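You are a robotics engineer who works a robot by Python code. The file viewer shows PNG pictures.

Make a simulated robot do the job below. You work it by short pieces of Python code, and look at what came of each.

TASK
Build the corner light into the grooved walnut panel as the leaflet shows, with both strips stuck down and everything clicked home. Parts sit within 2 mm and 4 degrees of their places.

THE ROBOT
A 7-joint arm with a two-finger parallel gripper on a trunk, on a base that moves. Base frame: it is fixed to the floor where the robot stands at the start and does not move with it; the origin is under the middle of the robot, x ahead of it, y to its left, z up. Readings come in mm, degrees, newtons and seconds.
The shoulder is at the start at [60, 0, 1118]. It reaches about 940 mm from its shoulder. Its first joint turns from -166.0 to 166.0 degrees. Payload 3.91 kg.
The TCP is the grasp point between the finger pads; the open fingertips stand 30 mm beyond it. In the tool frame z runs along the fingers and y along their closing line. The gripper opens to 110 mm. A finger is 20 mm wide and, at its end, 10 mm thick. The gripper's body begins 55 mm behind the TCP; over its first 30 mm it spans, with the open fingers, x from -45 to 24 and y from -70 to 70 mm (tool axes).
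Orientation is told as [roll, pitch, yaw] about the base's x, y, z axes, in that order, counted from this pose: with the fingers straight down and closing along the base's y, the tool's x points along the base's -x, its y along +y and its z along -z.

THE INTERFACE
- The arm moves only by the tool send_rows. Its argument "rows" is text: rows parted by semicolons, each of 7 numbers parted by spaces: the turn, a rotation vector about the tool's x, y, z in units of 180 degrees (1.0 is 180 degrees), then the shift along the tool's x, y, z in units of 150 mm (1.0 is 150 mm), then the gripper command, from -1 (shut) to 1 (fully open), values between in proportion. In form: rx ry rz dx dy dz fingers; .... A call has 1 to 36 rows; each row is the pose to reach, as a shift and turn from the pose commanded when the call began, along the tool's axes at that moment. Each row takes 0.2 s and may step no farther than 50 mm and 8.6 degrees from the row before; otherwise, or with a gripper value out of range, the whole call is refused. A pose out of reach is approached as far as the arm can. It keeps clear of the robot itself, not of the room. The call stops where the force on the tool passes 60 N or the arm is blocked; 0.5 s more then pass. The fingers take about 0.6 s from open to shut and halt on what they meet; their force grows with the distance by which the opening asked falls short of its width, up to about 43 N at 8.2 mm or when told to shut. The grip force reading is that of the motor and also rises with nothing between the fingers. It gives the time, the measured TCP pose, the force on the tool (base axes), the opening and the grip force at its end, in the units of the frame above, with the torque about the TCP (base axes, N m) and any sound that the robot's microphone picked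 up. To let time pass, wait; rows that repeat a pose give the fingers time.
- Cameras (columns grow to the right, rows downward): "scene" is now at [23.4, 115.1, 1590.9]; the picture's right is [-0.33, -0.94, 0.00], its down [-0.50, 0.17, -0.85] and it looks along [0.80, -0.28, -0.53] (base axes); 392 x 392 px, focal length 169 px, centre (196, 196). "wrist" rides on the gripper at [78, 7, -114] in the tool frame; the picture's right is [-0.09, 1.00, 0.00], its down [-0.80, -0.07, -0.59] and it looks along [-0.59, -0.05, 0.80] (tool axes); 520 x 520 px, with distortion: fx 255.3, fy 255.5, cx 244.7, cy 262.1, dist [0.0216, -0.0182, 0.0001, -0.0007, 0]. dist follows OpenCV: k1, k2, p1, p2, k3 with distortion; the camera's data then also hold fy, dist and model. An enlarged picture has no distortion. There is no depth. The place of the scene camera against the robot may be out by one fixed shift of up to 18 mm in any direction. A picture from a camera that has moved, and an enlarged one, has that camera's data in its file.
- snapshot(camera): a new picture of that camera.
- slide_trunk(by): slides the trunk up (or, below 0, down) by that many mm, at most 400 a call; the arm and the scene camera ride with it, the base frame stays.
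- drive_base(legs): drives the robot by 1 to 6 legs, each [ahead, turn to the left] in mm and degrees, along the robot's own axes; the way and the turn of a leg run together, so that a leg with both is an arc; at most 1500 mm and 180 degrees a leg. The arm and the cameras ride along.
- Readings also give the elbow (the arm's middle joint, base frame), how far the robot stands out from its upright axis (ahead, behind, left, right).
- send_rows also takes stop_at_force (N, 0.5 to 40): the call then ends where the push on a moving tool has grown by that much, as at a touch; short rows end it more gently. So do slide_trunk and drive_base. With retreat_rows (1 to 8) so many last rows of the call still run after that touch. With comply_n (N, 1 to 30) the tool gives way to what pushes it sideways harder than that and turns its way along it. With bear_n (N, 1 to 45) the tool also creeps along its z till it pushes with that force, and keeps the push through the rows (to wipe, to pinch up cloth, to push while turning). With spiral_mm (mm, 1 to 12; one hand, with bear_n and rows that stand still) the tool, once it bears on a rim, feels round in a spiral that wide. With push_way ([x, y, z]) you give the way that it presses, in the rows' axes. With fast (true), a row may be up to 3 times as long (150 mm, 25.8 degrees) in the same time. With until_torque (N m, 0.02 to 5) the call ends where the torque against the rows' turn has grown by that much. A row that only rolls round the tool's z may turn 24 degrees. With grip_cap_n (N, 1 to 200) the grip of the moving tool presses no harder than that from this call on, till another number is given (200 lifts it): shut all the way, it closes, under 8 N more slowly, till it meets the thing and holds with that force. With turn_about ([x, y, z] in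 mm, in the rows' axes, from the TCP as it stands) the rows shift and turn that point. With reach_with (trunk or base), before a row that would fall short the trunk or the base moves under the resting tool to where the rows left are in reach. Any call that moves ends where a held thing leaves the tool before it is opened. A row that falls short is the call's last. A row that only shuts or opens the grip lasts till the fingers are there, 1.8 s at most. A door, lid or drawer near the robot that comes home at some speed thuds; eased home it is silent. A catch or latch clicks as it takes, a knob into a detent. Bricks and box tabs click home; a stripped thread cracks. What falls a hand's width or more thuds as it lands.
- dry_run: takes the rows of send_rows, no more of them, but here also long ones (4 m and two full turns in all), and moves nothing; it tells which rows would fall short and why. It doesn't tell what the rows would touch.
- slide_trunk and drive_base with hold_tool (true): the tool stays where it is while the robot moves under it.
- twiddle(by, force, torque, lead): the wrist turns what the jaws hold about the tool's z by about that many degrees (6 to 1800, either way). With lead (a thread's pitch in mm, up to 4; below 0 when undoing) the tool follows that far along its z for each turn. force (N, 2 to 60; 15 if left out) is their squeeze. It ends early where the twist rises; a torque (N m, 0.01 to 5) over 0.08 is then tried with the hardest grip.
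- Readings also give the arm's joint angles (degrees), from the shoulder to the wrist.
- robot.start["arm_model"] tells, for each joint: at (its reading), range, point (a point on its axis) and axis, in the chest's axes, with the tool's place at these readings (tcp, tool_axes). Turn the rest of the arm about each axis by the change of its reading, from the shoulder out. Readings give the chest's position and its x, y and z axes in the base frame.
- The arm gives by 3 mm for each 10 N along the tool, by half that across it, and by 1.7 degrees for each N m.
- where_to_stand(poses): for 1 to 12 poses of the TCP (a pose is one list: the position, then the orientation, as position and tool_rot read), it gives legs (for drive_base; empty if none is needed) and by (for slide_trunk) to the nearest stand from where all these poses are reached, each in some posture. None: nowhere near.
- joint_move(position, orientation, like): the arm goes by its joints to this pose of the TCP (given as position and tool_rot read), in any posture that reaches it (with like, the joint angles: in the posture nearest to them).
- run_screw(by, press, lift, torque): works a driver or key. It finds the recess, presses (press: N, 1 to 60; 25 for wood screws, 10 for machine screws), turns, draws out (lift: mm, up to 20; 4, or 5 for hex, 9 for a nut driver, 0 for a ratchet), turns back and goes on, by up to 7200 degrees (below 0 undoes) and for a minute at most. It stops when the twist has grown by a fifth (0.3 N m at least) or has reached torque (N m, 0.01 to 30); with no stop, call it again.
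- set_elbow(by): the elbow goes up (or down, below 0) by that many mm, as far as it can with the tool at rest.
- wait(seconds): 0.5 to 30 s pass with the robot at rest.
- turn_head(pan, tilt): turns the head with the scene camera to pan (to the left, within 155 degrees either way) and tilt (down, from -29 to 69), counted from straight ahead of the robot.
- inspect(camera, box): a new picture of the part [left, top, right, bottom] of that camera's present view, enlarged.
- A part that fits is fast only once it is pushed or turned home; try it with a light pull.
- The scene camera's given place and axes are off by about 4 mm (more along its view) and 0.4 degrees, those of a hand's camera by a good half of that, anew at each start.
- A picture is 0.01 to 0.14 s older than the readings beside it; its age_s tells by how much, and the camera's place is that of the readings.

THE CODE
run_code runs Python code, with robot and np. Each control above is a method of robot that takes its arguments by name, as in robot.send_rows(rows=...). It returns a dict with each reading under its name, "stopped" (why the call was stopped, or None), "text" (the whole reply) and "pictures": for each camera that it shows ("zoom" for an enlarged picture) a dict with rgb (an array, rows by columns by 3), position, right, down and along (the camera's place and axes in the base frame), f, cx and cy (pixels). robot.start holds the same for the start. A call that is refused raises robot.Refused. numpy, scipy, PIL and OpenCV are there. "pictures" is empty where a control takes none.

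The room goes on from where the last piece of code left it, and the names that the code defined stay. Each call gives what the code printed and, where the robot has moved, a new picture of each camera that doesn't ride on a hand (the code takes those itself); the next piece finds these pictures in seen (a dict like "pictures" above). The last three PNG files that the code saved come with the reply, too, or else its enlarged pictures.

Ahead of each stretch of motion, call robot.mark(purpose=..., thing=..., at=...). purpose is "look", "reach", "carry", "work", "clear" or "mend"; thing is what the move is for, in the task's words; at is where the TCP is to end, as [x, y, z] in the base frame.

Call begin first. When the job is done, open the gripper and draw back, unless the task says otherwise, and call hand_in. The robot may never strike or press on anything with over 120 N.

Request:
begin()

```text
The code runs in /workdir/runs/start0.
clock: 0.0
position: [330.8, -246.2, 1195.5]
tool_rot: [-0.1, 0.0, 0.0]
contact_force: [-0.1, -0.1, -0.1]
torque: [0.01, 0.01, 0.0]
width: 110.0
gripper_force: 0.1
joint angles: [-13.4, -2.7, -53.9, 113.9, -2.4, 67.8, -39.5]
elbow: [69.0, -28.7, 1499.5]
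trunk travel left (down, up): [-563.0, 47.0]
robot x, y, heading: [-1.2, 3.9, -0.1]
stands out: [386.0, 250.0, 258.0, 315.0]
chest position: [-0.8, 0.8, 1117.3]
chest axes: [[1.0, 0.0, 0.0], [0.0, 1.0, 0.0], [0.0, 0.0, 1.0]]
head pan, tilt: [-19.2, 32.0]
at 0 s; pictures: scene
```

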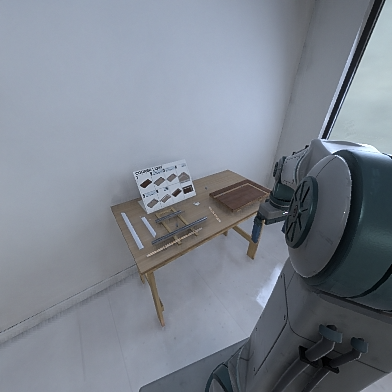

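```python
from PIL import Image
print(robot.start.keys())
print(robot.start['arm_model'])
s=robot.start['pictures']['scene']
print({k:v for k,v in s.items() if k!='rgb'})
def save(p,name,scale=1):
    im=Image.fromarray(np.asarray(p['rgb'] if isinstance(p,dict) else p).astype('uint8'))
    if scale!=1: im=im.resize((int(im.width*scale),int(im.height*scale)),Image.LANCZOS)
    im.save(name)
a=robot.inspect(camera='scene',box=[105,135,275,305]); print(a['text']); save(a['pictures']['zoom'],'a.png',2)
b=robot.inspect(camera='scene',box=[130,152,200,222]); save(b['pictures']['zoom'],'b.png',2)
print(b['pictures']['zoom']['rgb'].shape)
```

```text
dict_keys(['stopped', 'text', 'clock', 'position', 'tool_rot', 'contact_force', 'torque', 'width', 'gripper_force', 'joint angles', 'elbow', 'trunk travel left (down, up)', 'robot x, y, heading', 'stands out', 'chest position', 'chest axes', 'head pan, tilt', 'pictures', 'arm_model'])
{'at': [-13.39, -2.74, -53.85, 113.89, -2.39, 67.75, -39.52], 'range': [[-164.0, 164.0], [-84.0, 118.0], [-147.0, 147.0], [2.0, 147.0], [-164.0, 164.0], [-115.0, 115.0], [-172.0, 172.0]], 'point': [[60.0, 0.0, -159.9], [60.0, 0.0, 0.1], [54.7, -1.3, 113.9], [71.0, -28.8, 380.7], [161.0, -105.0, 373.2], [330.9, -245.2, 283.1], [330.9, -245.2, 213.1]], 'axis': [[0.0, 0.0, -1.0], [-0.2316, 0.9728, 0.0], [-0.0466, -0.0111, 0.9989], [0.648, 0.7606, 0.0387], [0.7139, -0.589, -0.3786], [0.6364, 0.7714, 0.0001], [0.0, 0.0001, -1.0]], 'slides': [False, False, False, False, False, False, False], 'tcp': [330.9, -245.2, 78.1], 'tool_axes': [[-1.0, 0.0, 0.0], [0.0, 1.0, 0.0001], [0.0, 0.0001, -1.0]]}
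{'position': array([  23.4,  115.1, 1590.9]), 'right': array([-0.3296, -0.9441,  0.    ]), 'down': array([-0.5008,  0.1748, -0.8477]), 'along': array([ 0.8004, -0.2794, -0.5304]), 'f': 169.3, 'cx': 196.0, 'cy': 196.0, 'age_s': 0.023}
2.31 times; it has an f, cx and cy of its own
(392, 392, 3)
at 0 s; pictures: a.png, b.png
```

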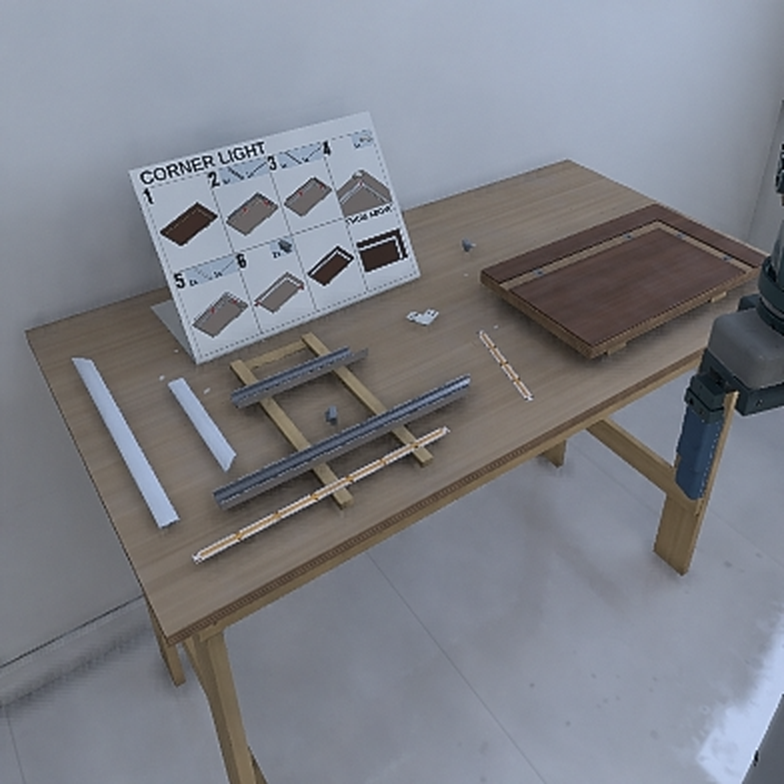

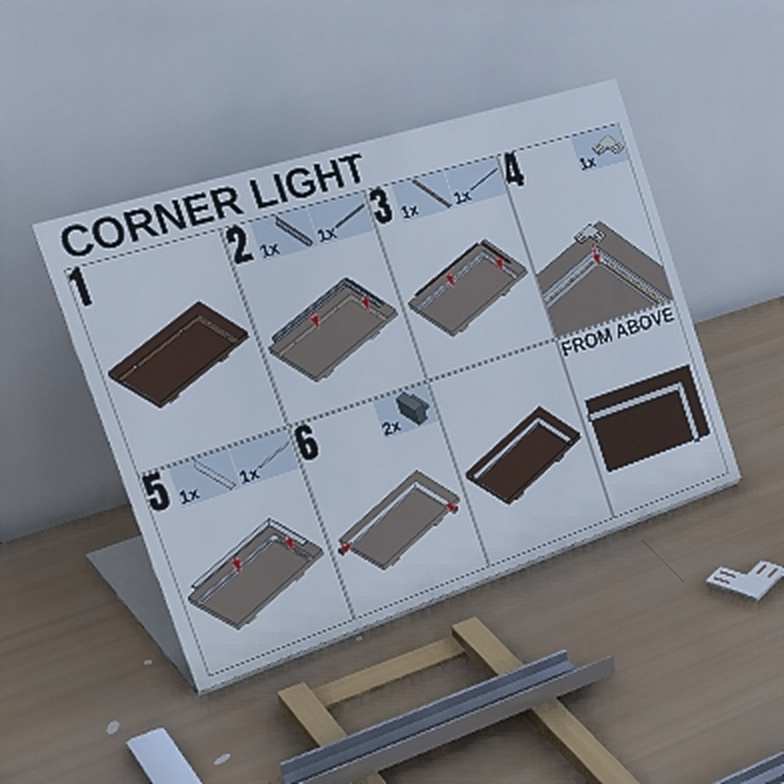

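```python
def zoom(cam,cx,cy,w,name=None,scale=2):
    r=robot.inspect(camera=cam,box=[cx-w/2,cy-w/2,cx+w/2,cy+w/2])
    p=r['pictures']['zoom']
    if name: save(p,name,scale)
    return p
z1=zoom('scene',240,196,64,'a.png',2.5)
z2=zoom('scene',178,230,64,'b.png',2.5)
z3=zoom('scene',140,235,64,'c.png',2.5)
print({k:v for k,v in z1.items() if k!='rgb'})
```

```text
{'position': array([  23.4,  115.1, 1590.9]), 'right': array([-0.3296, -0.9441,  0.    ]), 'down': array([-0.5008,  0.1748, -0.8477]), 'along': array([ 0.8004, -0.2794, -0.5304]), 'f': 1036.8, 'cx': -73.5, 'cy': 196.0, 'age_s': 0.023}
at 0 s; pictures: a.png, b.png, c.png
```

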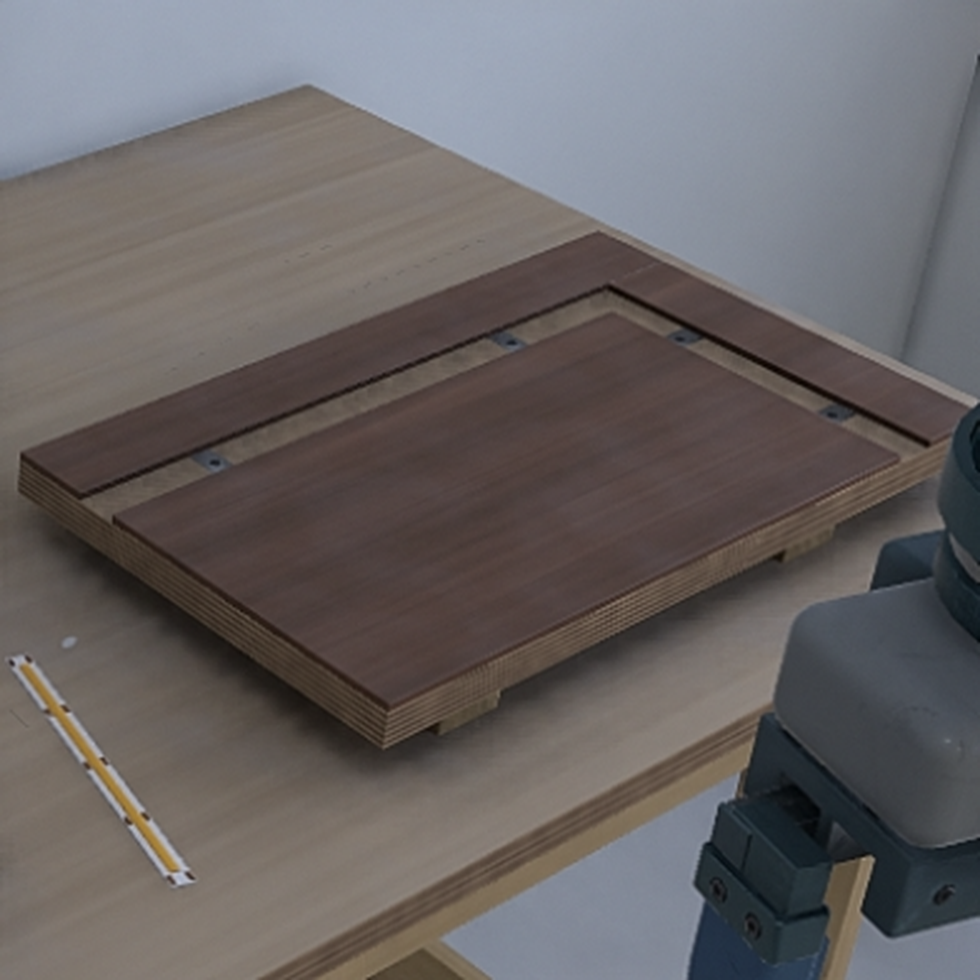

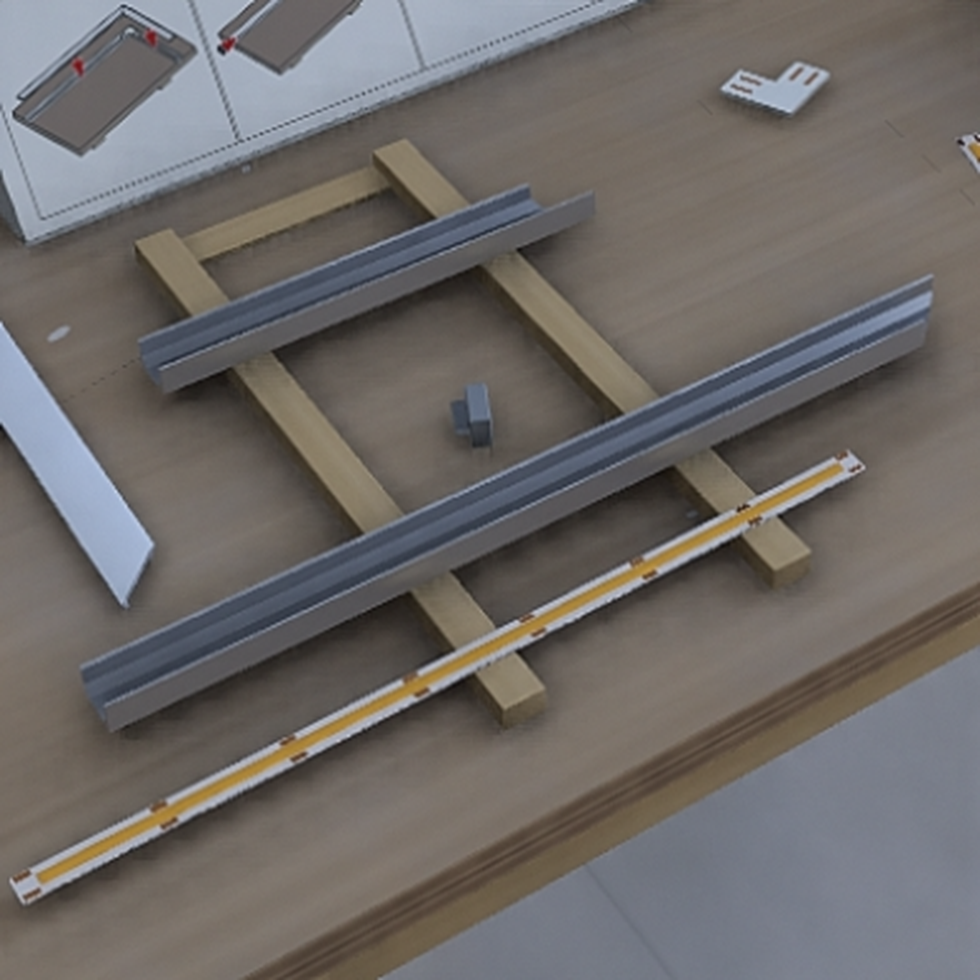

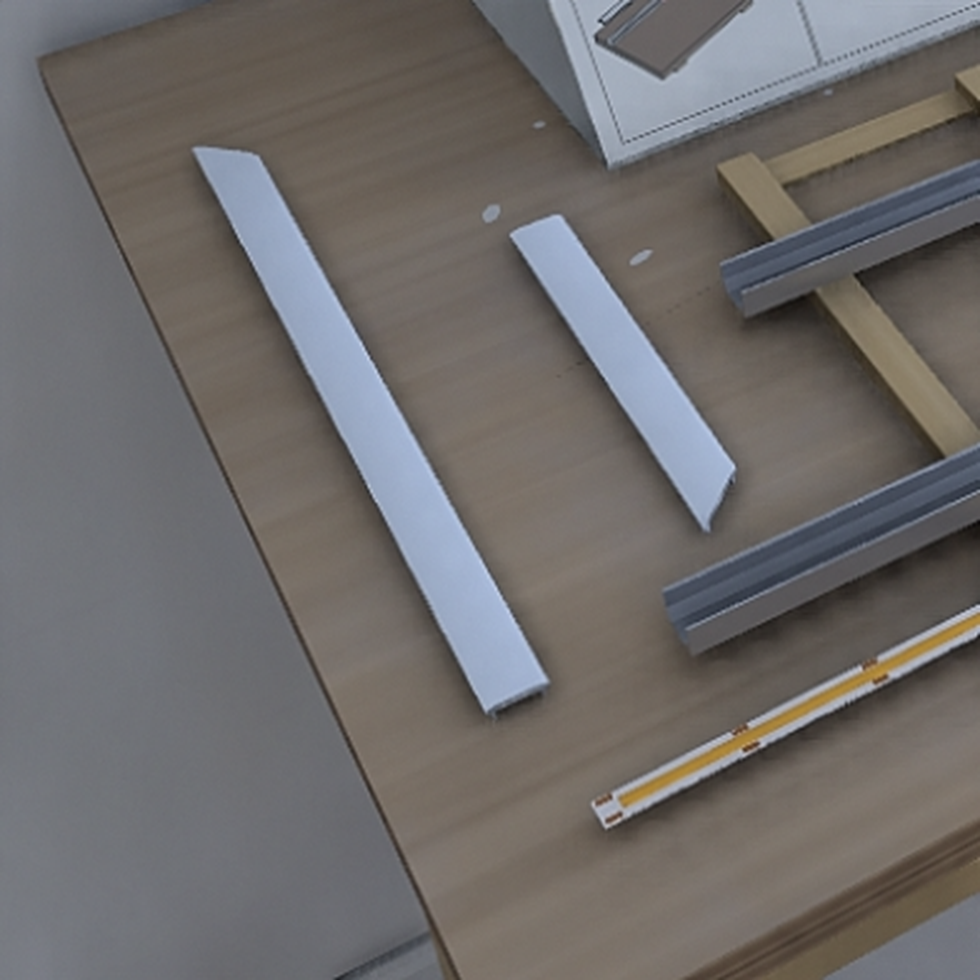

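```python
import cv2
from scipy.spatial.transform import Rotation as Rot
np.set_printoptions(precision=2,suppress=True,linewidth=150)
def ray(p,u,v):
    if 'dist' in p and p['dist'] is not None:
        K=np.array([[p['f'],0,p['cx']],[0,p.get('fy',p['f']),p['cy']],[0,0,1]])
        x,y=cv2.undistortPoints(np.array([[[u,v]]],float),K,np.array(p['dist'],float))[0,0]
    else:
        x=(u-p['cx'])/p['f'];y=(v-p['cy'])/p['f']
    d=np.array(p['right'])*x+np.array(p['down'])*y+np.array(p['along'])
    return np.array(p['position'],float),d/np.linalg.norm(d)
def hit(p,u,v,z,sc=1):
    o,d=ray(p,u/sc,v/sc); return o+d*(z-o[2])/d[2]
z4=zoom('scene',155,298,64,'a.png',2.5)
z5=zoom('scene',240,240,64,'b.png',2.5)
A=a['pictures']['zoom']
for z in (700,750,800):
    print(z,[hit(A,u,v,z,2) for u,v in [(25,331),(168,638),(568,160)]])
print(hit(s,163,325,0),hit(s,252,259,0))
w=robot.snapshot(camera='wrist')['pictures']['wrist']; save(w,'c.png',1.5)
print({k:v for k,v in w.items() if k!='rgb'})
```

```text
700 [array([1449.41,  433.72,  700.  ]), array([681.49, 216.8 , 700.  ]), array([1846.54, -971.39,  700.  ])]
750 [array([1369.38,  415.84,  750.  ]), array([644.56, 211.09, 750.  ]), array([1744.22, -910.42,  750.  ])]
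800 [array([1289.34,  397.96,  800.  ]), array([607.63, 205.38, 800.  ]), array([1641.9 , -849.44,  800.  ])]
[676.71 166.24   0.  ] [ 973.26 -875.42    0.  ]
{'position': array([ 254.3, -238.4, 1309. ]), 'right': array([0.09, 1.  , 0.  ]), 'down': array([ 0.8 , -0.07,  0.59]), 'along': array([ 0.59, -0.05, -0.8 ]), 'f': 255.3, 'cx': 244.7, 'cy': 262.1, 'fy': 255.5, 'dist': array([ 0.02, -0.02,  0.  , -0.  ,  0.  ]), 'model': 'radial', 'age_s': 0.055}
at 0 s; pictures: a.png, b.png, c.png
```

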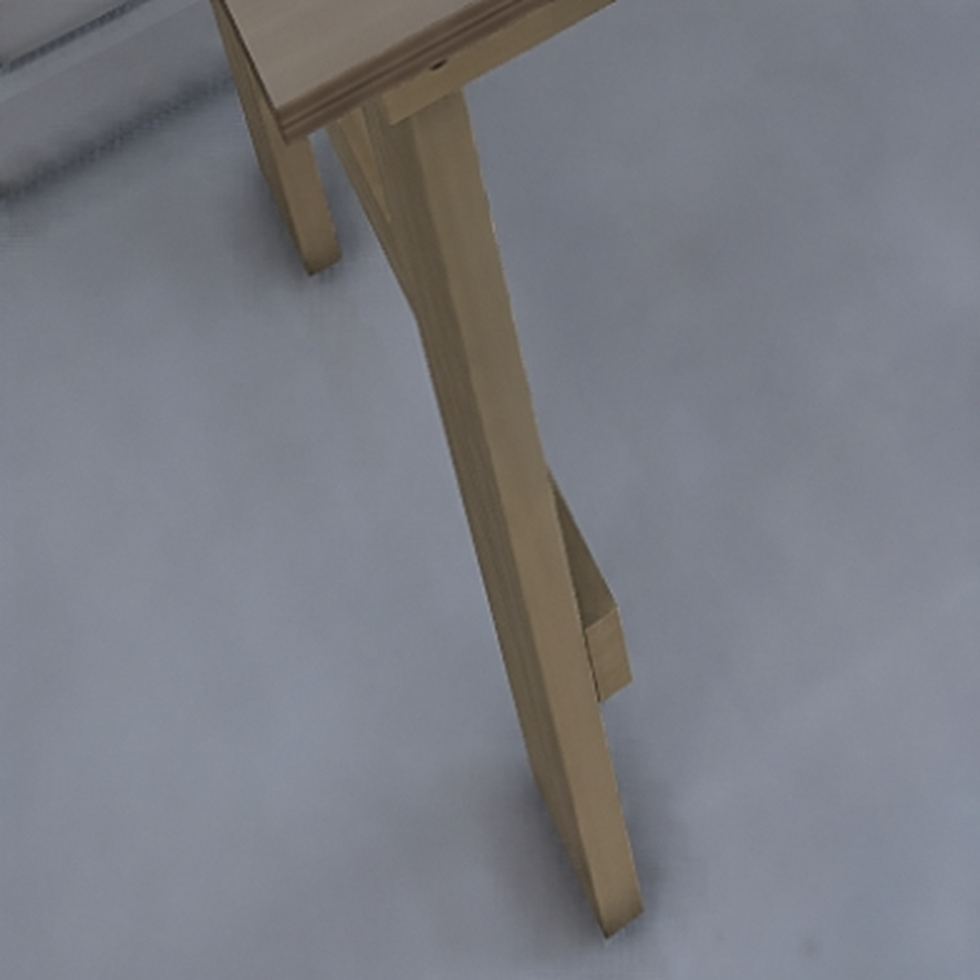

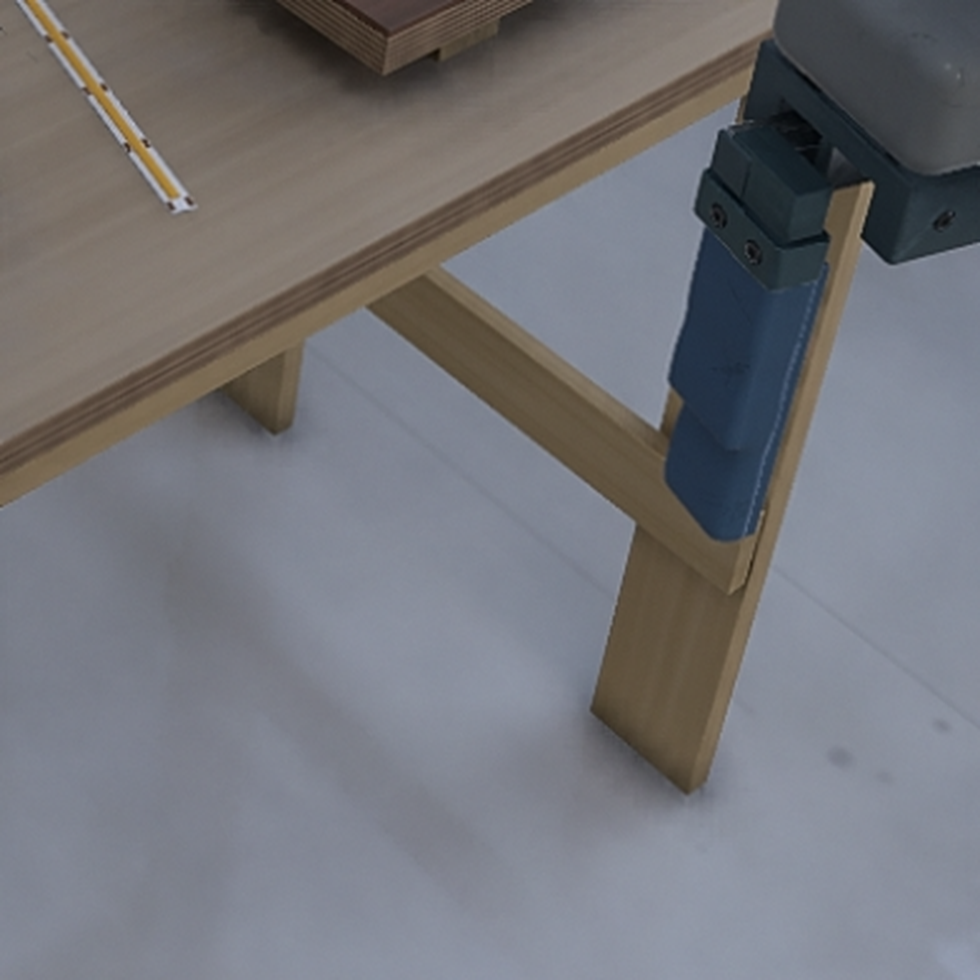

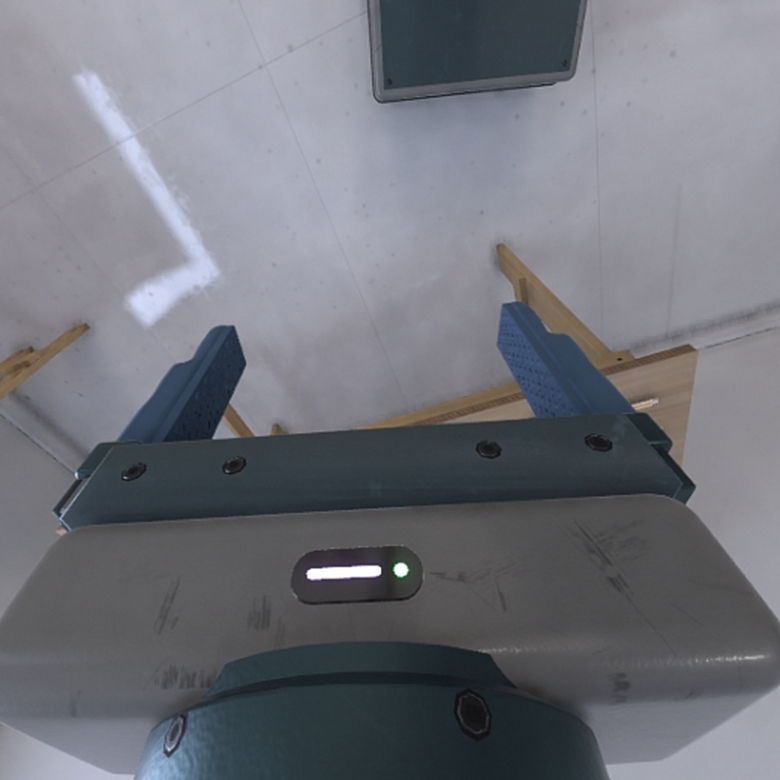

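```python
def tri(rays):
    A=np.zeros((3,3));b=np.zeros(3)
    for o,d in rays:
        M=np.eye(3)-np.outer(d,d);A+=M;b+=M@o
    x=np.linalg.solve(A,b)
    return x,[round(float(np.linalg.norm(np.cross(x-o,d))),2) for o,d in rays]
wz=zoom('wrist',440,255,86,'a.png',2)
print(wz['rgb'].shape,{k:v for k,v in wz.items() if k!='rgb'})
np.set_printoptions(precision=4); print(w['right'],w['down'],w['along']); np.set_printoptions(precision=2)
print(tri([ray(w,697/1.5,349/1.5),ray(z4,277/2.5,112/2.5)]))
print(tri([ray(w,658/1.5,401/1.5),ray(z2,18/2.5,893/2.5)]))
print(tri([ray(w,503/1.5,244/1.5),ray(z4,607/2.5,938/2.5)]))
print(tri([ray(w,88/1.5,324/1.5),ray(z5,690/2.5,794/2.5)]))
```

```text
(520, 520, 3) {'position': array([ 254.3, -238.4, 1309. ]), 'right': array([0.09, 1.  , 0.  ]), 'down': array([ 0.8 , -0.07,  0.59]), 'along': array([ 0.59, -0.05, -0.8 ]), 'f': 1543.4, 'cx': -916.7, 'cy': 302.6, 'age_s': 0.055}
[0.0879 0.9961 0.0001] [ 0.8014 -0.0707  0.594 ] [ 0.5917 -0.0521 -0.8045]
(array([571.02, 201.49, 839.84]), [6.26, 6.26])
(array([646.24, 163.31, 858.21]), [6.27, 6.27])
(array([645.17, 168.91,  29.77]), [5.05, 5.05])
(array([  78.04,   66.69, 1600.04]), [61.47, 61.47])
at 0 s; pictures: a.png
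```

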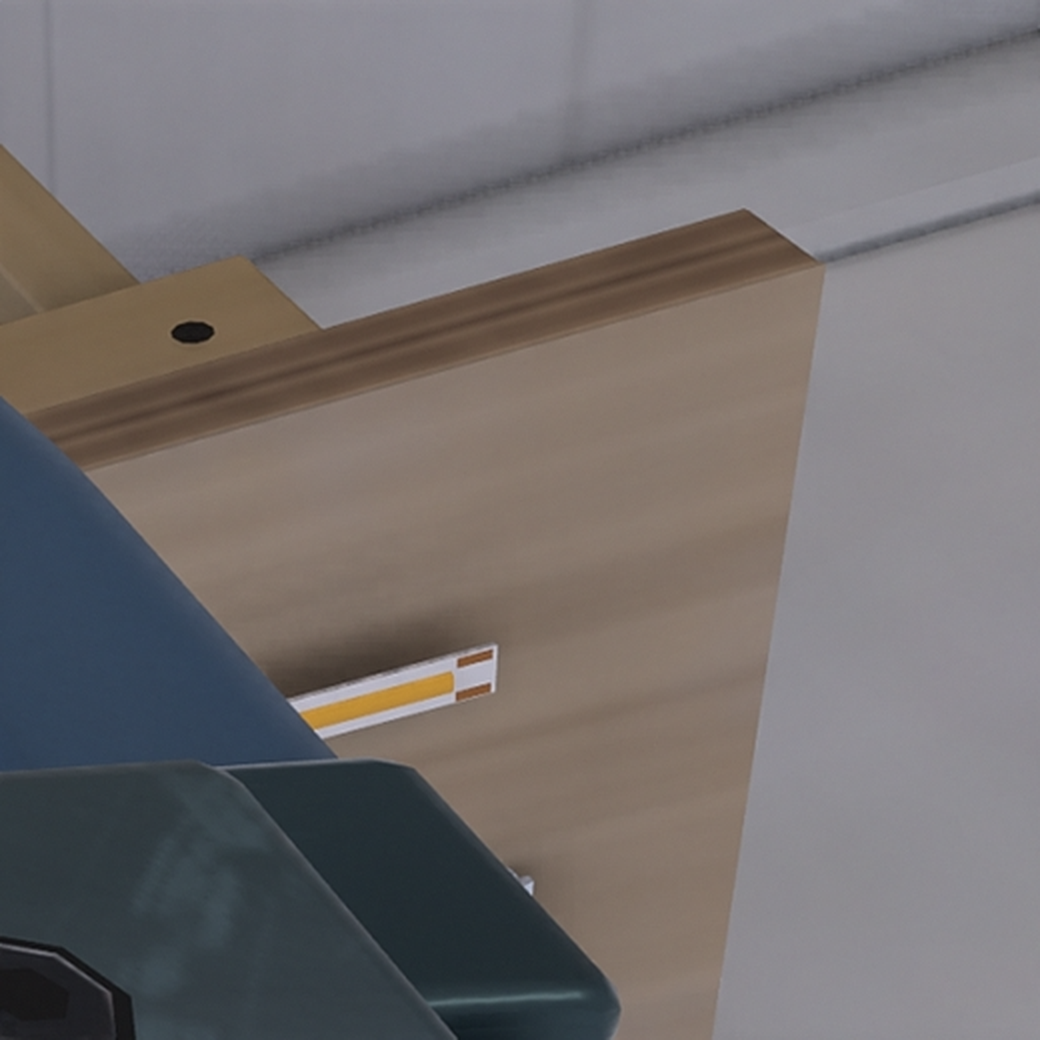

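```python
ZT=830
c1=hit(z4,277,112,ZT,2.5); c2=hit(z3,38,58,ZT,2.5); c3=hit(z1,308,85,ZT,2.5); e=hit(z1,775,700,ZT,2.5)
print('table',c1,c2,c3,e, np.degrees(np.arctan2(*(c2-c1)[[1,0]])),np.degrees(np.arctan2(*(e-c1)[[1,0]])))
for n,p,pts,z in [('panel',z1,[(22,453),(387,705),(600,232),(930,441),(900,457),(612,311),(608,284),(78,493),(113,516)],ZT+35),
  ('sstrip',z1,[(17,657),(182,885)],ZT),('lstrip',z2,[(18,893),(856,461)],ZT+14),('lch',z2,[(82,666),(107,705),(932,277),(925,322)],ZT+26),
  ('sch',z2,[(140,342),(160,370),(528,185),(594,193)],ZT+26),('conn',z2,[(780,90)],ZT),('cap1',z2,[(475,415)],ZT+5),
  ('lcov',z3,[(193,148),(258,156),(487,712),(549,684)],ZT+5),('scov',z3,[(510,235),(560,214),(707,530),(736,468)],ZT+5),('leaf',z3,[(610,166)],ZT)]:
    print(n,[hit(p,u,v,z,2.5)[:2] for u,v in pts])
print('cap2',hit(A,468,246,ZT+5,2),'leaf r',hit(A,422,277,ZT,2))
zoom('scene',207,195,40,'a.png',2)
zoom('scene',176,178,36,'b.png',2.5)
zoom('scene',158,195,36,'c.png',2.5)
```

```text
table [586.06 203.56 830.  ] [1240.68  386.83  830.  ] [1583.87 -813.83  830.  ] [ 833.62 -665.32  830.  ] 15.640046563048015 -74.09673893422718
panel [array([1117.76, -384.66]), array([ 852.7 , -456.21]), array([1244.98, -832.54]), array([ 966.44, -856.35]), array([ 957.96, -829.79]), array([1152.26, -779.18]), array([1182.76, -796.81]), array([1070.54, -396.54]), array([1043.94, -404.48])]
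sstrip [array([ 989.27, -328.76]), array([ 805.05, -330.17])]
lstrip [array([666.75, 164.58]), array([ 773.31, -186.64])]
lch [array([753.02, 131.12]), array([730.74, 124.68]), array([ 861.78, -256.8 ]), array([ 833.79, -241.97])]
sch [array([933.79,  85.3 ]), array([912.34,  79.71]), array([ 988.34, -103.04]), array([ 972.05, -130.71])]
conn [array([1058.67, -254.2 ])]
cap1 [array([863.34, -45.39])]
lcov [array([1129.02,  310.05]), array([1112.3 ,  280.86]), array([734.99, 199.63]), array([740.88, 177.17])]
scov [array([1012.83,  172.44]), array([1020.78,  149.72]), array([799.67, 111.9 ]), array([830.3 ,  96.29])]
leaf [array([1056.39,  124.49])]
cap2 [1256.72 -416.33  835.  ] leaf r [1184.69 -294.99  830.  ]
at 0 s; pictures: a.png, b.png, c.png
```

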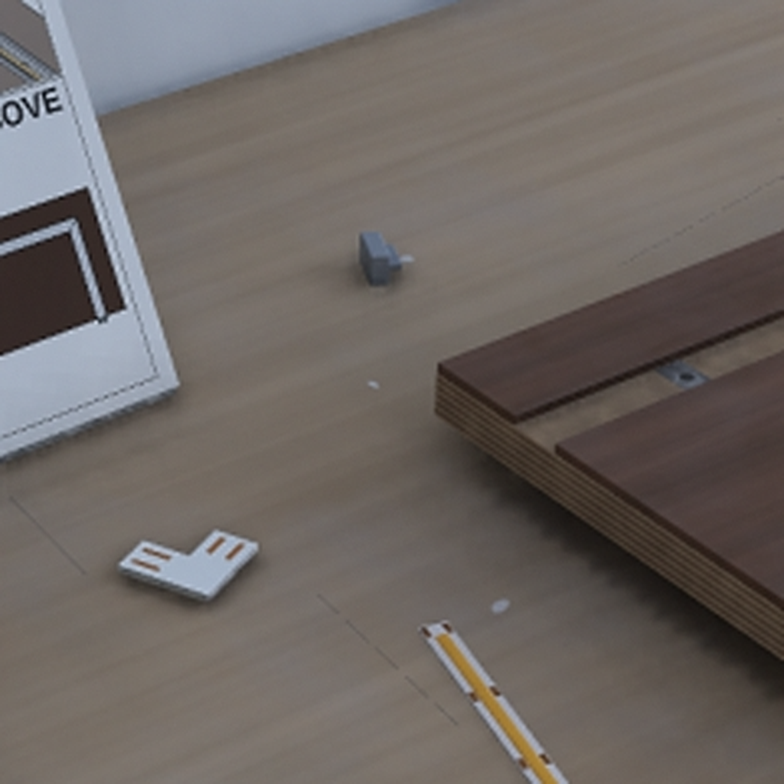

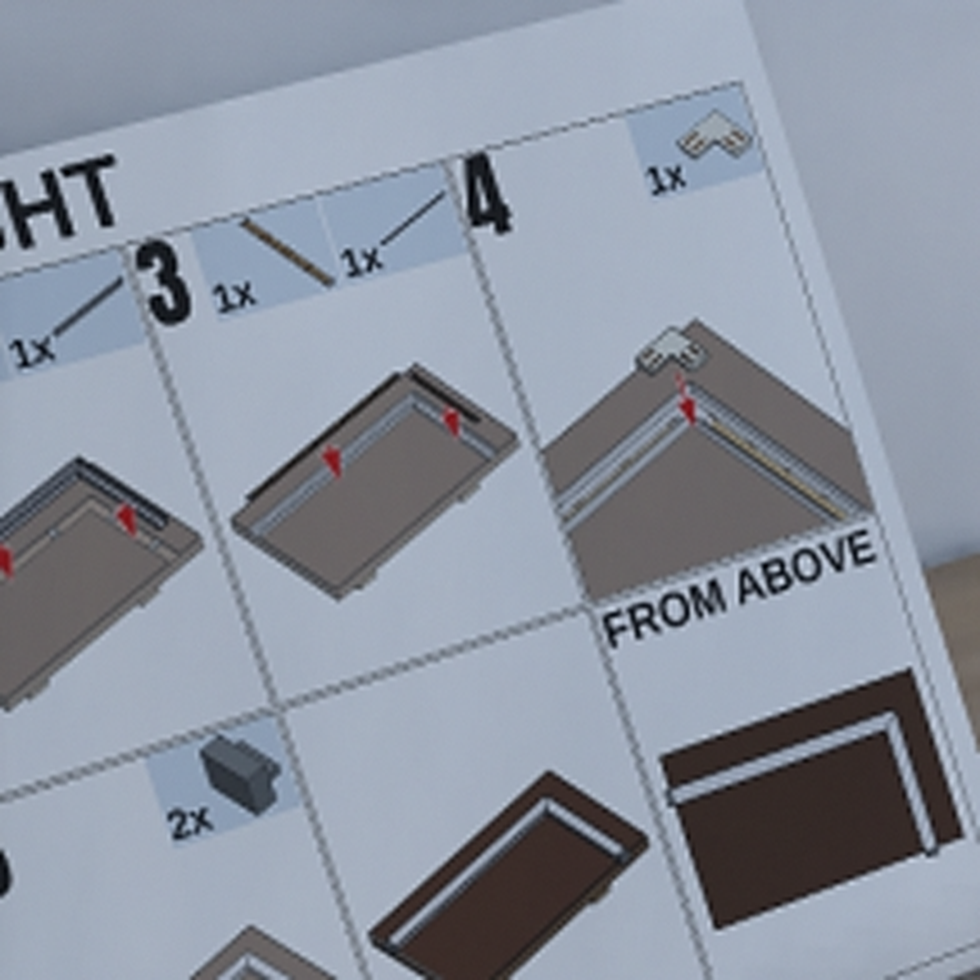

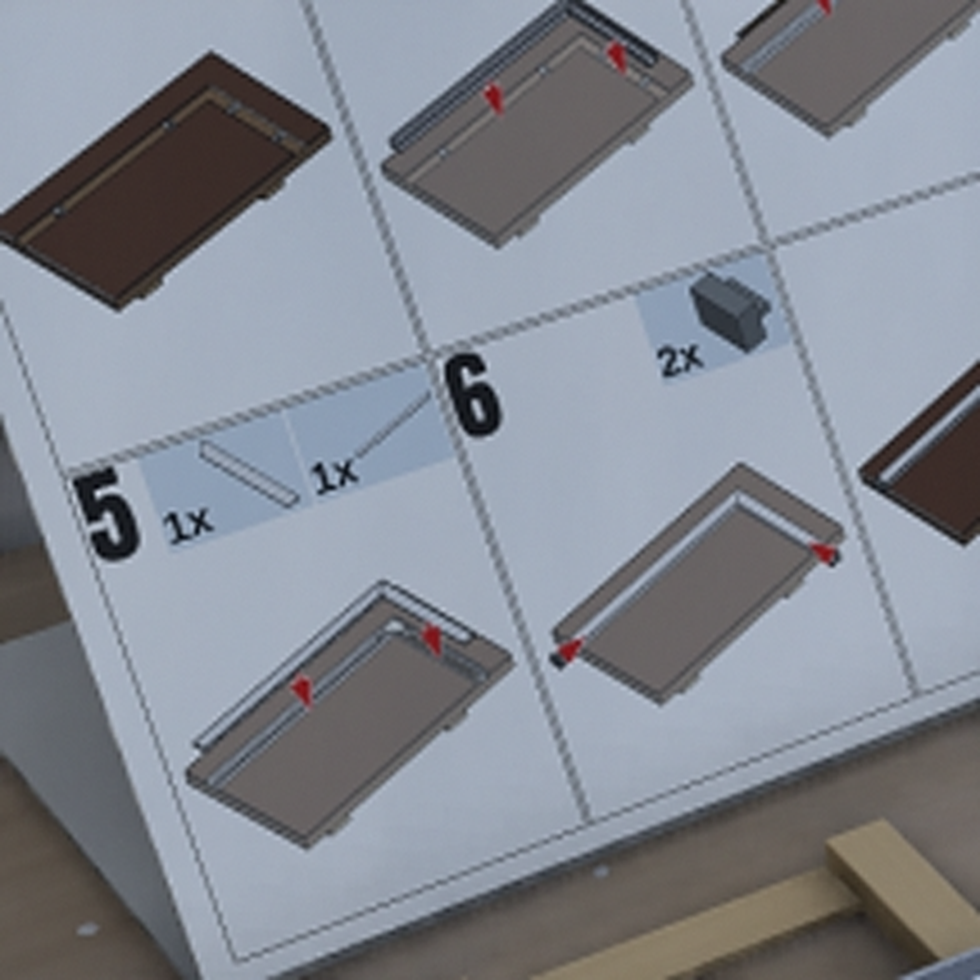

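```python
poses=[[930,242,865,0,0,16],[1167,-788,900,0,0,16],[1257,-416,865,0,0,-74],[962,-843,900,0,0,16],[795,-60,880,0,0,-74]]
r=robot.where_to_stand(poses=poses);print(r['text'])
r=robot.where_to_stand(poses=poses[1:]);print(r['text'])
r=robot.where_to_stand(poses=poses[1:]+[[915,135,865,0,0,16]]);print(r['text'])
for z in (0,200,300,400):
    print(z,hit(w,377,102,z,1.5),hit(w,575,78,z,1.5), hit(s,139,388,z),hit(s,248,338,z))
zoom('scene',200,330,124,'a.png',2)
zoom('wrist',320,90,180,'b.png',1.5)
```

```text
legs: [[0.0, -26.6], [838.5, 0.0], [0.0, 41.6]]
by: -300.0
legs: [[0.0, -41.2], [797.3, 0.0], [0.0, 41.2]]
by: 0.0
legs: [[0.0, -36.9], [750.0, 0.0], [0.0, 36.9]]
by: 0.0
0 [ 242.71 -209.78    0.  ] [236.28 314.84   0.  ] [389.64 367.53   0.  ] [ 381.1  -426.69    0.  ]
200 [ 244.48 -214.15  200.  ] [239.03 230.31 200.  ] [343.6  335.79 200.  ] [ 336.13 -358.57  200.  ]
300 [ 245.37 -216.34  300.  ] [240.41 188.05 300.  ] [320.58 319.93 300.  ] [ 313.65 -324.52  300.  ]
400 [ 246.25 -218.52  400.  ] [241.78 145.79 400.  ] [297.56 304.06 400.  ] [ 291.16 -290.46  400.  ]
at 0 s; pictures: scene, a.png, b.png
```

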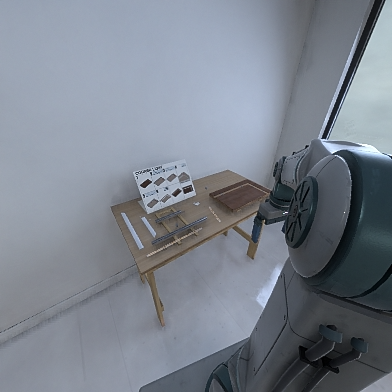

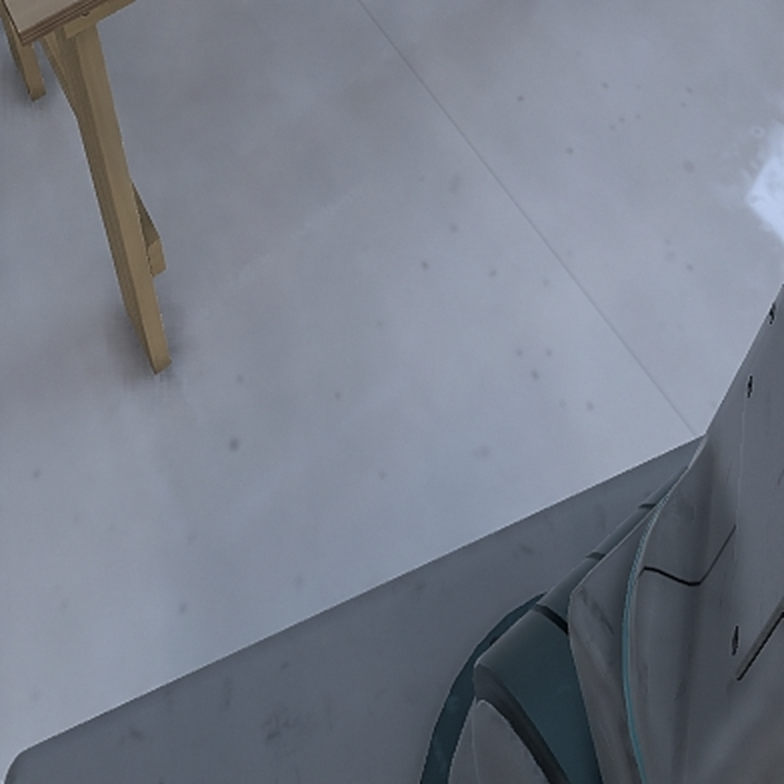

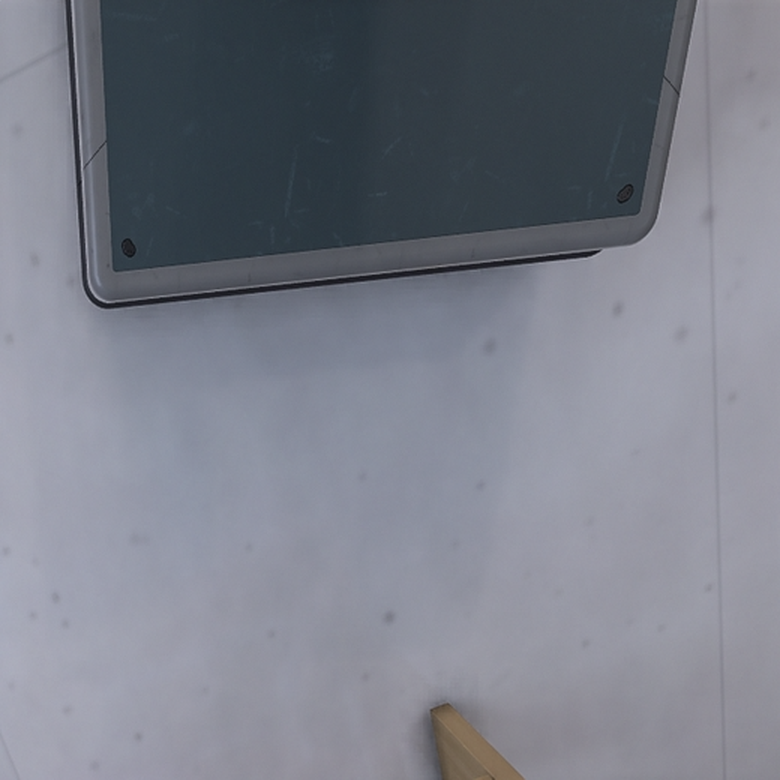

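```python
from scipy.optimize import fsolve, least_squares
def sim(legs,st):
    x,y,h=st;h=np.radians(h)
    for L,t in legs:
        t=np.radians(t)
        if abs(t)<1e-9: x+=L*np.cos(h);y+=L*np.sin(h)
        else:
            R=L/t; x+=R*(np.sin(h+t)-np.sin(h)); y-=R*(np.cos(h+t)-np.cos(h)); h+=t
    return np.array([x,y,np.degrees(h)])
mk=lambda q:[[60,-q[0]],[q[1],0],[110,q[0]+15.9]]
q=fsolve(lambda q:sim(mk(q),[-1.2,3.9,-0.1])[:2]-[446,-479],[50,500]);print(mk(q))
robot.mark(purpose='reach',thing='long channel',at=[830,-630,1195])
r=robot.drive_base(legs=[[float(a_),float(b_)] for a_,b_ in mk(q)]);print(r['text'])
robot.mark(purpose='look',thing='parts and walnut panel',at=list(map(float,r['position'])))
r=robot.turn_head(pan=-6,tilt=55);print(r['text'])
```

```text
[[60, np.float64(-54.61123404591274)], [np.float64(516.9325459549434), 0], [110, np.float64(70.51123404591274)]]
clock: 8.6
position: [837.5, -616.0, 1196.3]
tool_rot: [0.0, 0.0, 16.7]
contact_force: [0.1, 0.3, 0.2]
torque: [-0.02, -0.02, 0.02]
width: 110.0
gripper_force: 0.0
joint angles: [-13.3, -2.8, -53.8, 113.9, -2.4, 67.7, -39.5]
elbow: [528.5, -484.7, 1500.7]
trunk travel left (down, up): [-563.0, 47.0]
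robot x, y, heading: [450.3, -477.8, 17.0]
stands out: [385.0, 250.0, 258.0, 315.0]
chest position: [449.5, -476.8, 1116.9]
chest axes: [[0.9577, 0.2877, 0.0001], [-0.2877, 0.9577, 0.0001], [-0.0001, -0.0001, 1.0]]
head pan, tilt: [-19.2, 32.0]
clock: 9.8
position: [837.4, -616.3, 1196.3]
tool_rot: [0.0, 0.0, 16.6]
contact_force: [-0.4, -0.5, 0.6]
torque: [0.01, -0.01, 0.01]
width: 110.0
gripper_force: 0.1
joint angles: [-13.3, -2.8, -53.8, 113.9, -2.4, 67.7, -39.5]
elbow: [528.5, -484.7, 1500.7]
trunk travel left (down, up): [-563.0, 47.0]
robot x, y, heading: [450.3, -477.8, 16.9]
stands out: [386.0, 250.0, 258.0, 315.0]
chest position: [449.6, -476.6, 1116.9]
chest axes: [[0.9581, 0.2864, 0.0], [-0.2864, 0.9581, 0.0], [0.0, 0.0, 1.0]]
head pan, tilt: [-5.9, 55.1]
at 10 s; pictures: scene
```

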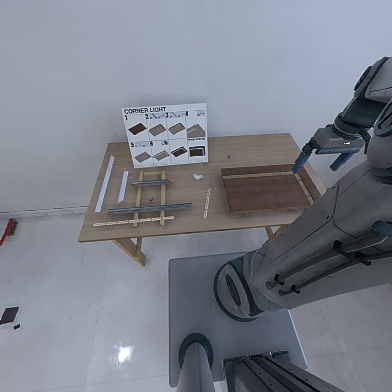

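```python
S2=seen['scene']
y1=zoom('scene',250,190,64,'a.png',2.5)
y2=zoom('scene',108,212,64,'b.png',2.5)
y3=zoom('scene',152,197,64)
y4=zoom('scene',295,190,64)
y5=zoom('scene',205,185,64)
y6=zoom('scene',115,180,64)
W2=robot.snapshot(camera='wrist')['pictures']['wrist']; save(W2,'c.png',2)
print({k:v for k,v in S2.items() if k!='rgb'})
```

```text
{'position': array([ 415.9, -339.3, 1552.4]), 'right': array([ 0.19, -0.98,  0.  ]), 'down': array([-0.81, -0.15, -0.57]), 'along': array([ 0.56,  0.11, -0.82]), 'f': 169.3, 'cx': 196.0, 'cy': 196.0, 'age_s': 0.037}
at 10 s; pictures: a.png, b.png, c.png
```

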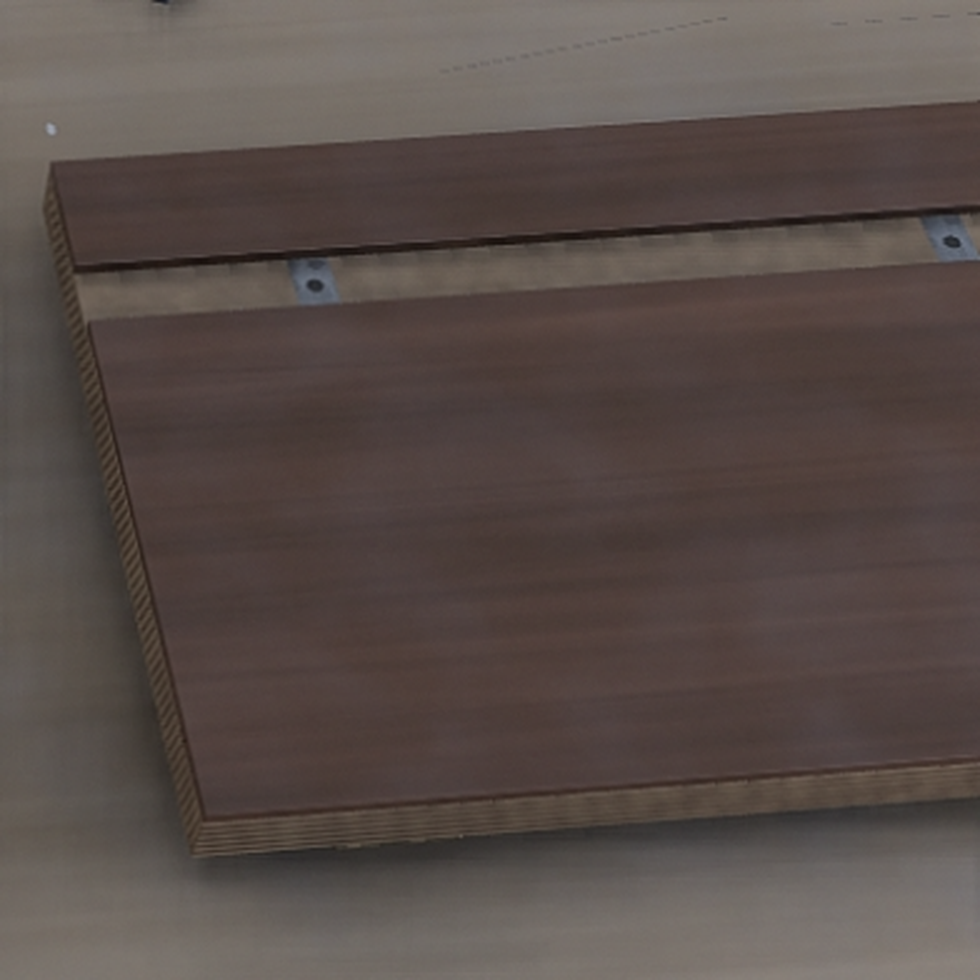

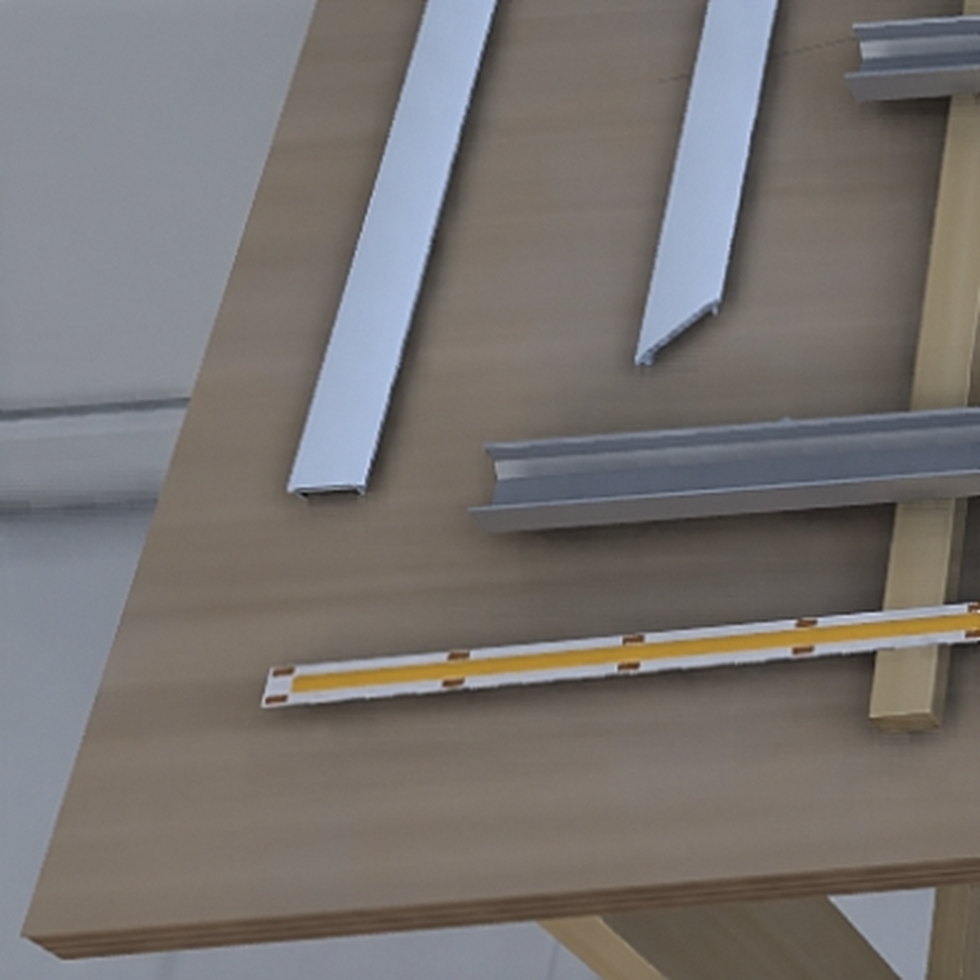

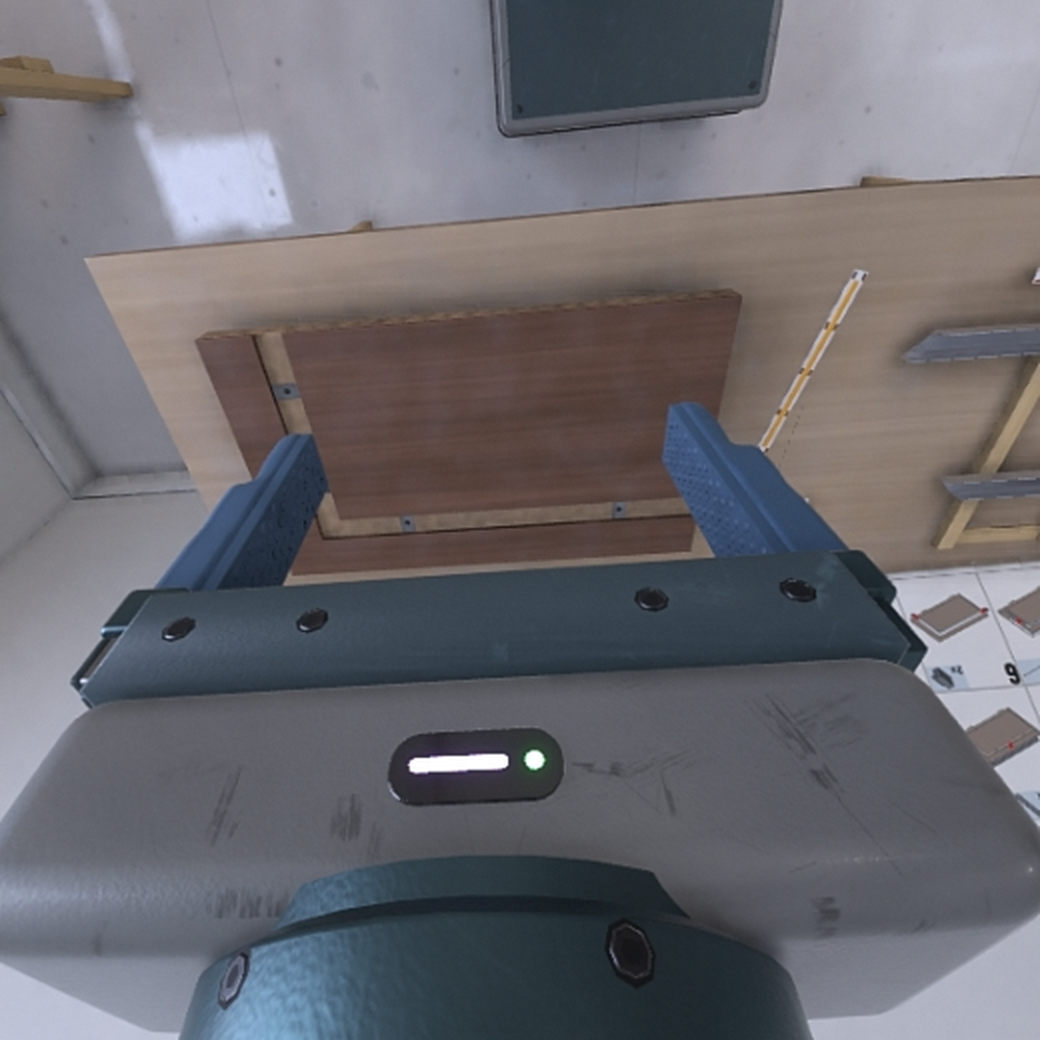

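```python
import time,pickle
def mosaic(cam,box,zf=6):
    N=392 if cam=='scene' else 520
    w_=int(round(N/zf)); l,t,r_,b_=box
    nx=max(1,int(np.ceil((r_-l-w_)/(w_*0.94)))+1); ny=max(1,int(np.ceil((b_-t-w_)/(w_*0.94)))+1)
    xs=np.linspace(l,max(l,r_-w_),nx).round();ys=np.linspace(t,max(t,b_-w_),ny).round()
    tiles=[]
    for y in ys:
        for x in xs:
            x=min(x,N-w_);y=min(y,N-w_)
            tiles.append(robot.inspect(camera=cam,box=[int(x),int(y),int(x+w_),int(y+w_)])['pictures']['zoom'])
    f=tiles[0]['f']
    x0=min((-.5-p['cx'])/p['f']*f for p in tiles);x1=max((N-p['cx'])/p['f']*f for p in tiles)
    y0=min((-.5-p['cy'])/p['f']*f for p in tiles);y1_=max((N-p['cy'])/p['f']*f for p in tiles)
    Wd,H=int(x1-x0),int(y1_-y0)
    acc=np.zeros((H,Wd,3),np.float32);wt=np.zeros((H,Wd),np.float32)
    m=np.minimum(np.arange(N),np.arange(N)[::-1]).clip(0,12).astype(np.float32)+.01;m=np.outer(m,m)
    for p in tiles:
        k=f/p['f'];M=np.array([[k,0,-p['cx']*k-x0],[0,k,-p['cy']*k-y0]])
        acc+=cv2.warpAffine(p['rgb'].astype(np.float32)*m[...,None],M,(Wd,H),flags=cv2.INTER_CUBIC);wt+=cv2.warpAffine(m,M,(Wd,H),flags=cv2.INTER_CUBIC)
    out={k:np.mean([p[k] for p in tiles],0) for k in('position','right','down','along')}
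    out.update(rgb=(acc/np.maximum(wt,1e-4)[...,None]).clip(0,255).astype('uint8'),f=f,cx=-x0,cy=-y0,n=len(tiles))
    return out
def proj(p,X):
    X=np.asarray(X,float)-p['position'];z=X@p['along']
    return np.stack([p['cx']+p['f']*(X@p['right'])/z,p['cy']+p['f']*(X@p['down'])/z],-1)
t0=time.time()
MS2=mosaic('scene',[75,100,330,245]);print(time.time()-t0,MS2['n'],MS2['rgb'].shape)
MW2=mosaic('wrist',[35,80,520,300]);print(time.time()-t0,MW2['n'],MW2['rgb'].shape)
save(MS2,'a.png');save(MW2,'b.png',0.6)
print(tri([ray(y2,22/2.5,935/2.5),ray(z4,277/2.5,112/2.5)]))
print(tri([ray(y1,204/2.5,817/2.5),ray(z1,387/2.5,705/2.5)]))
print(tri([ray(y1,52/2.5,162/2.5),ray(z1,22/2.5,453/2.5)]))
print(tri([ray(y1,204/2.5,817/2.5),ray(W2,742/2,295/2)]))
```

```text
6.54281759262085 15 (875, 1538, 3)
23.600675582885742 18 (1340, 2914, 3)
(array([571.42, 202.  , 852.38]), [1.79, 1.79])
(array([ 806.36, -423.09,  906.66]), [1.11, 1.11])
(array([1052.46, -354.05,  909.37]), [1.03, 1.03])
(array([ 813.55, -424.98,  893.95]), [1.64, 1.64])
at 10 s; pictures: a.png, b.png
```

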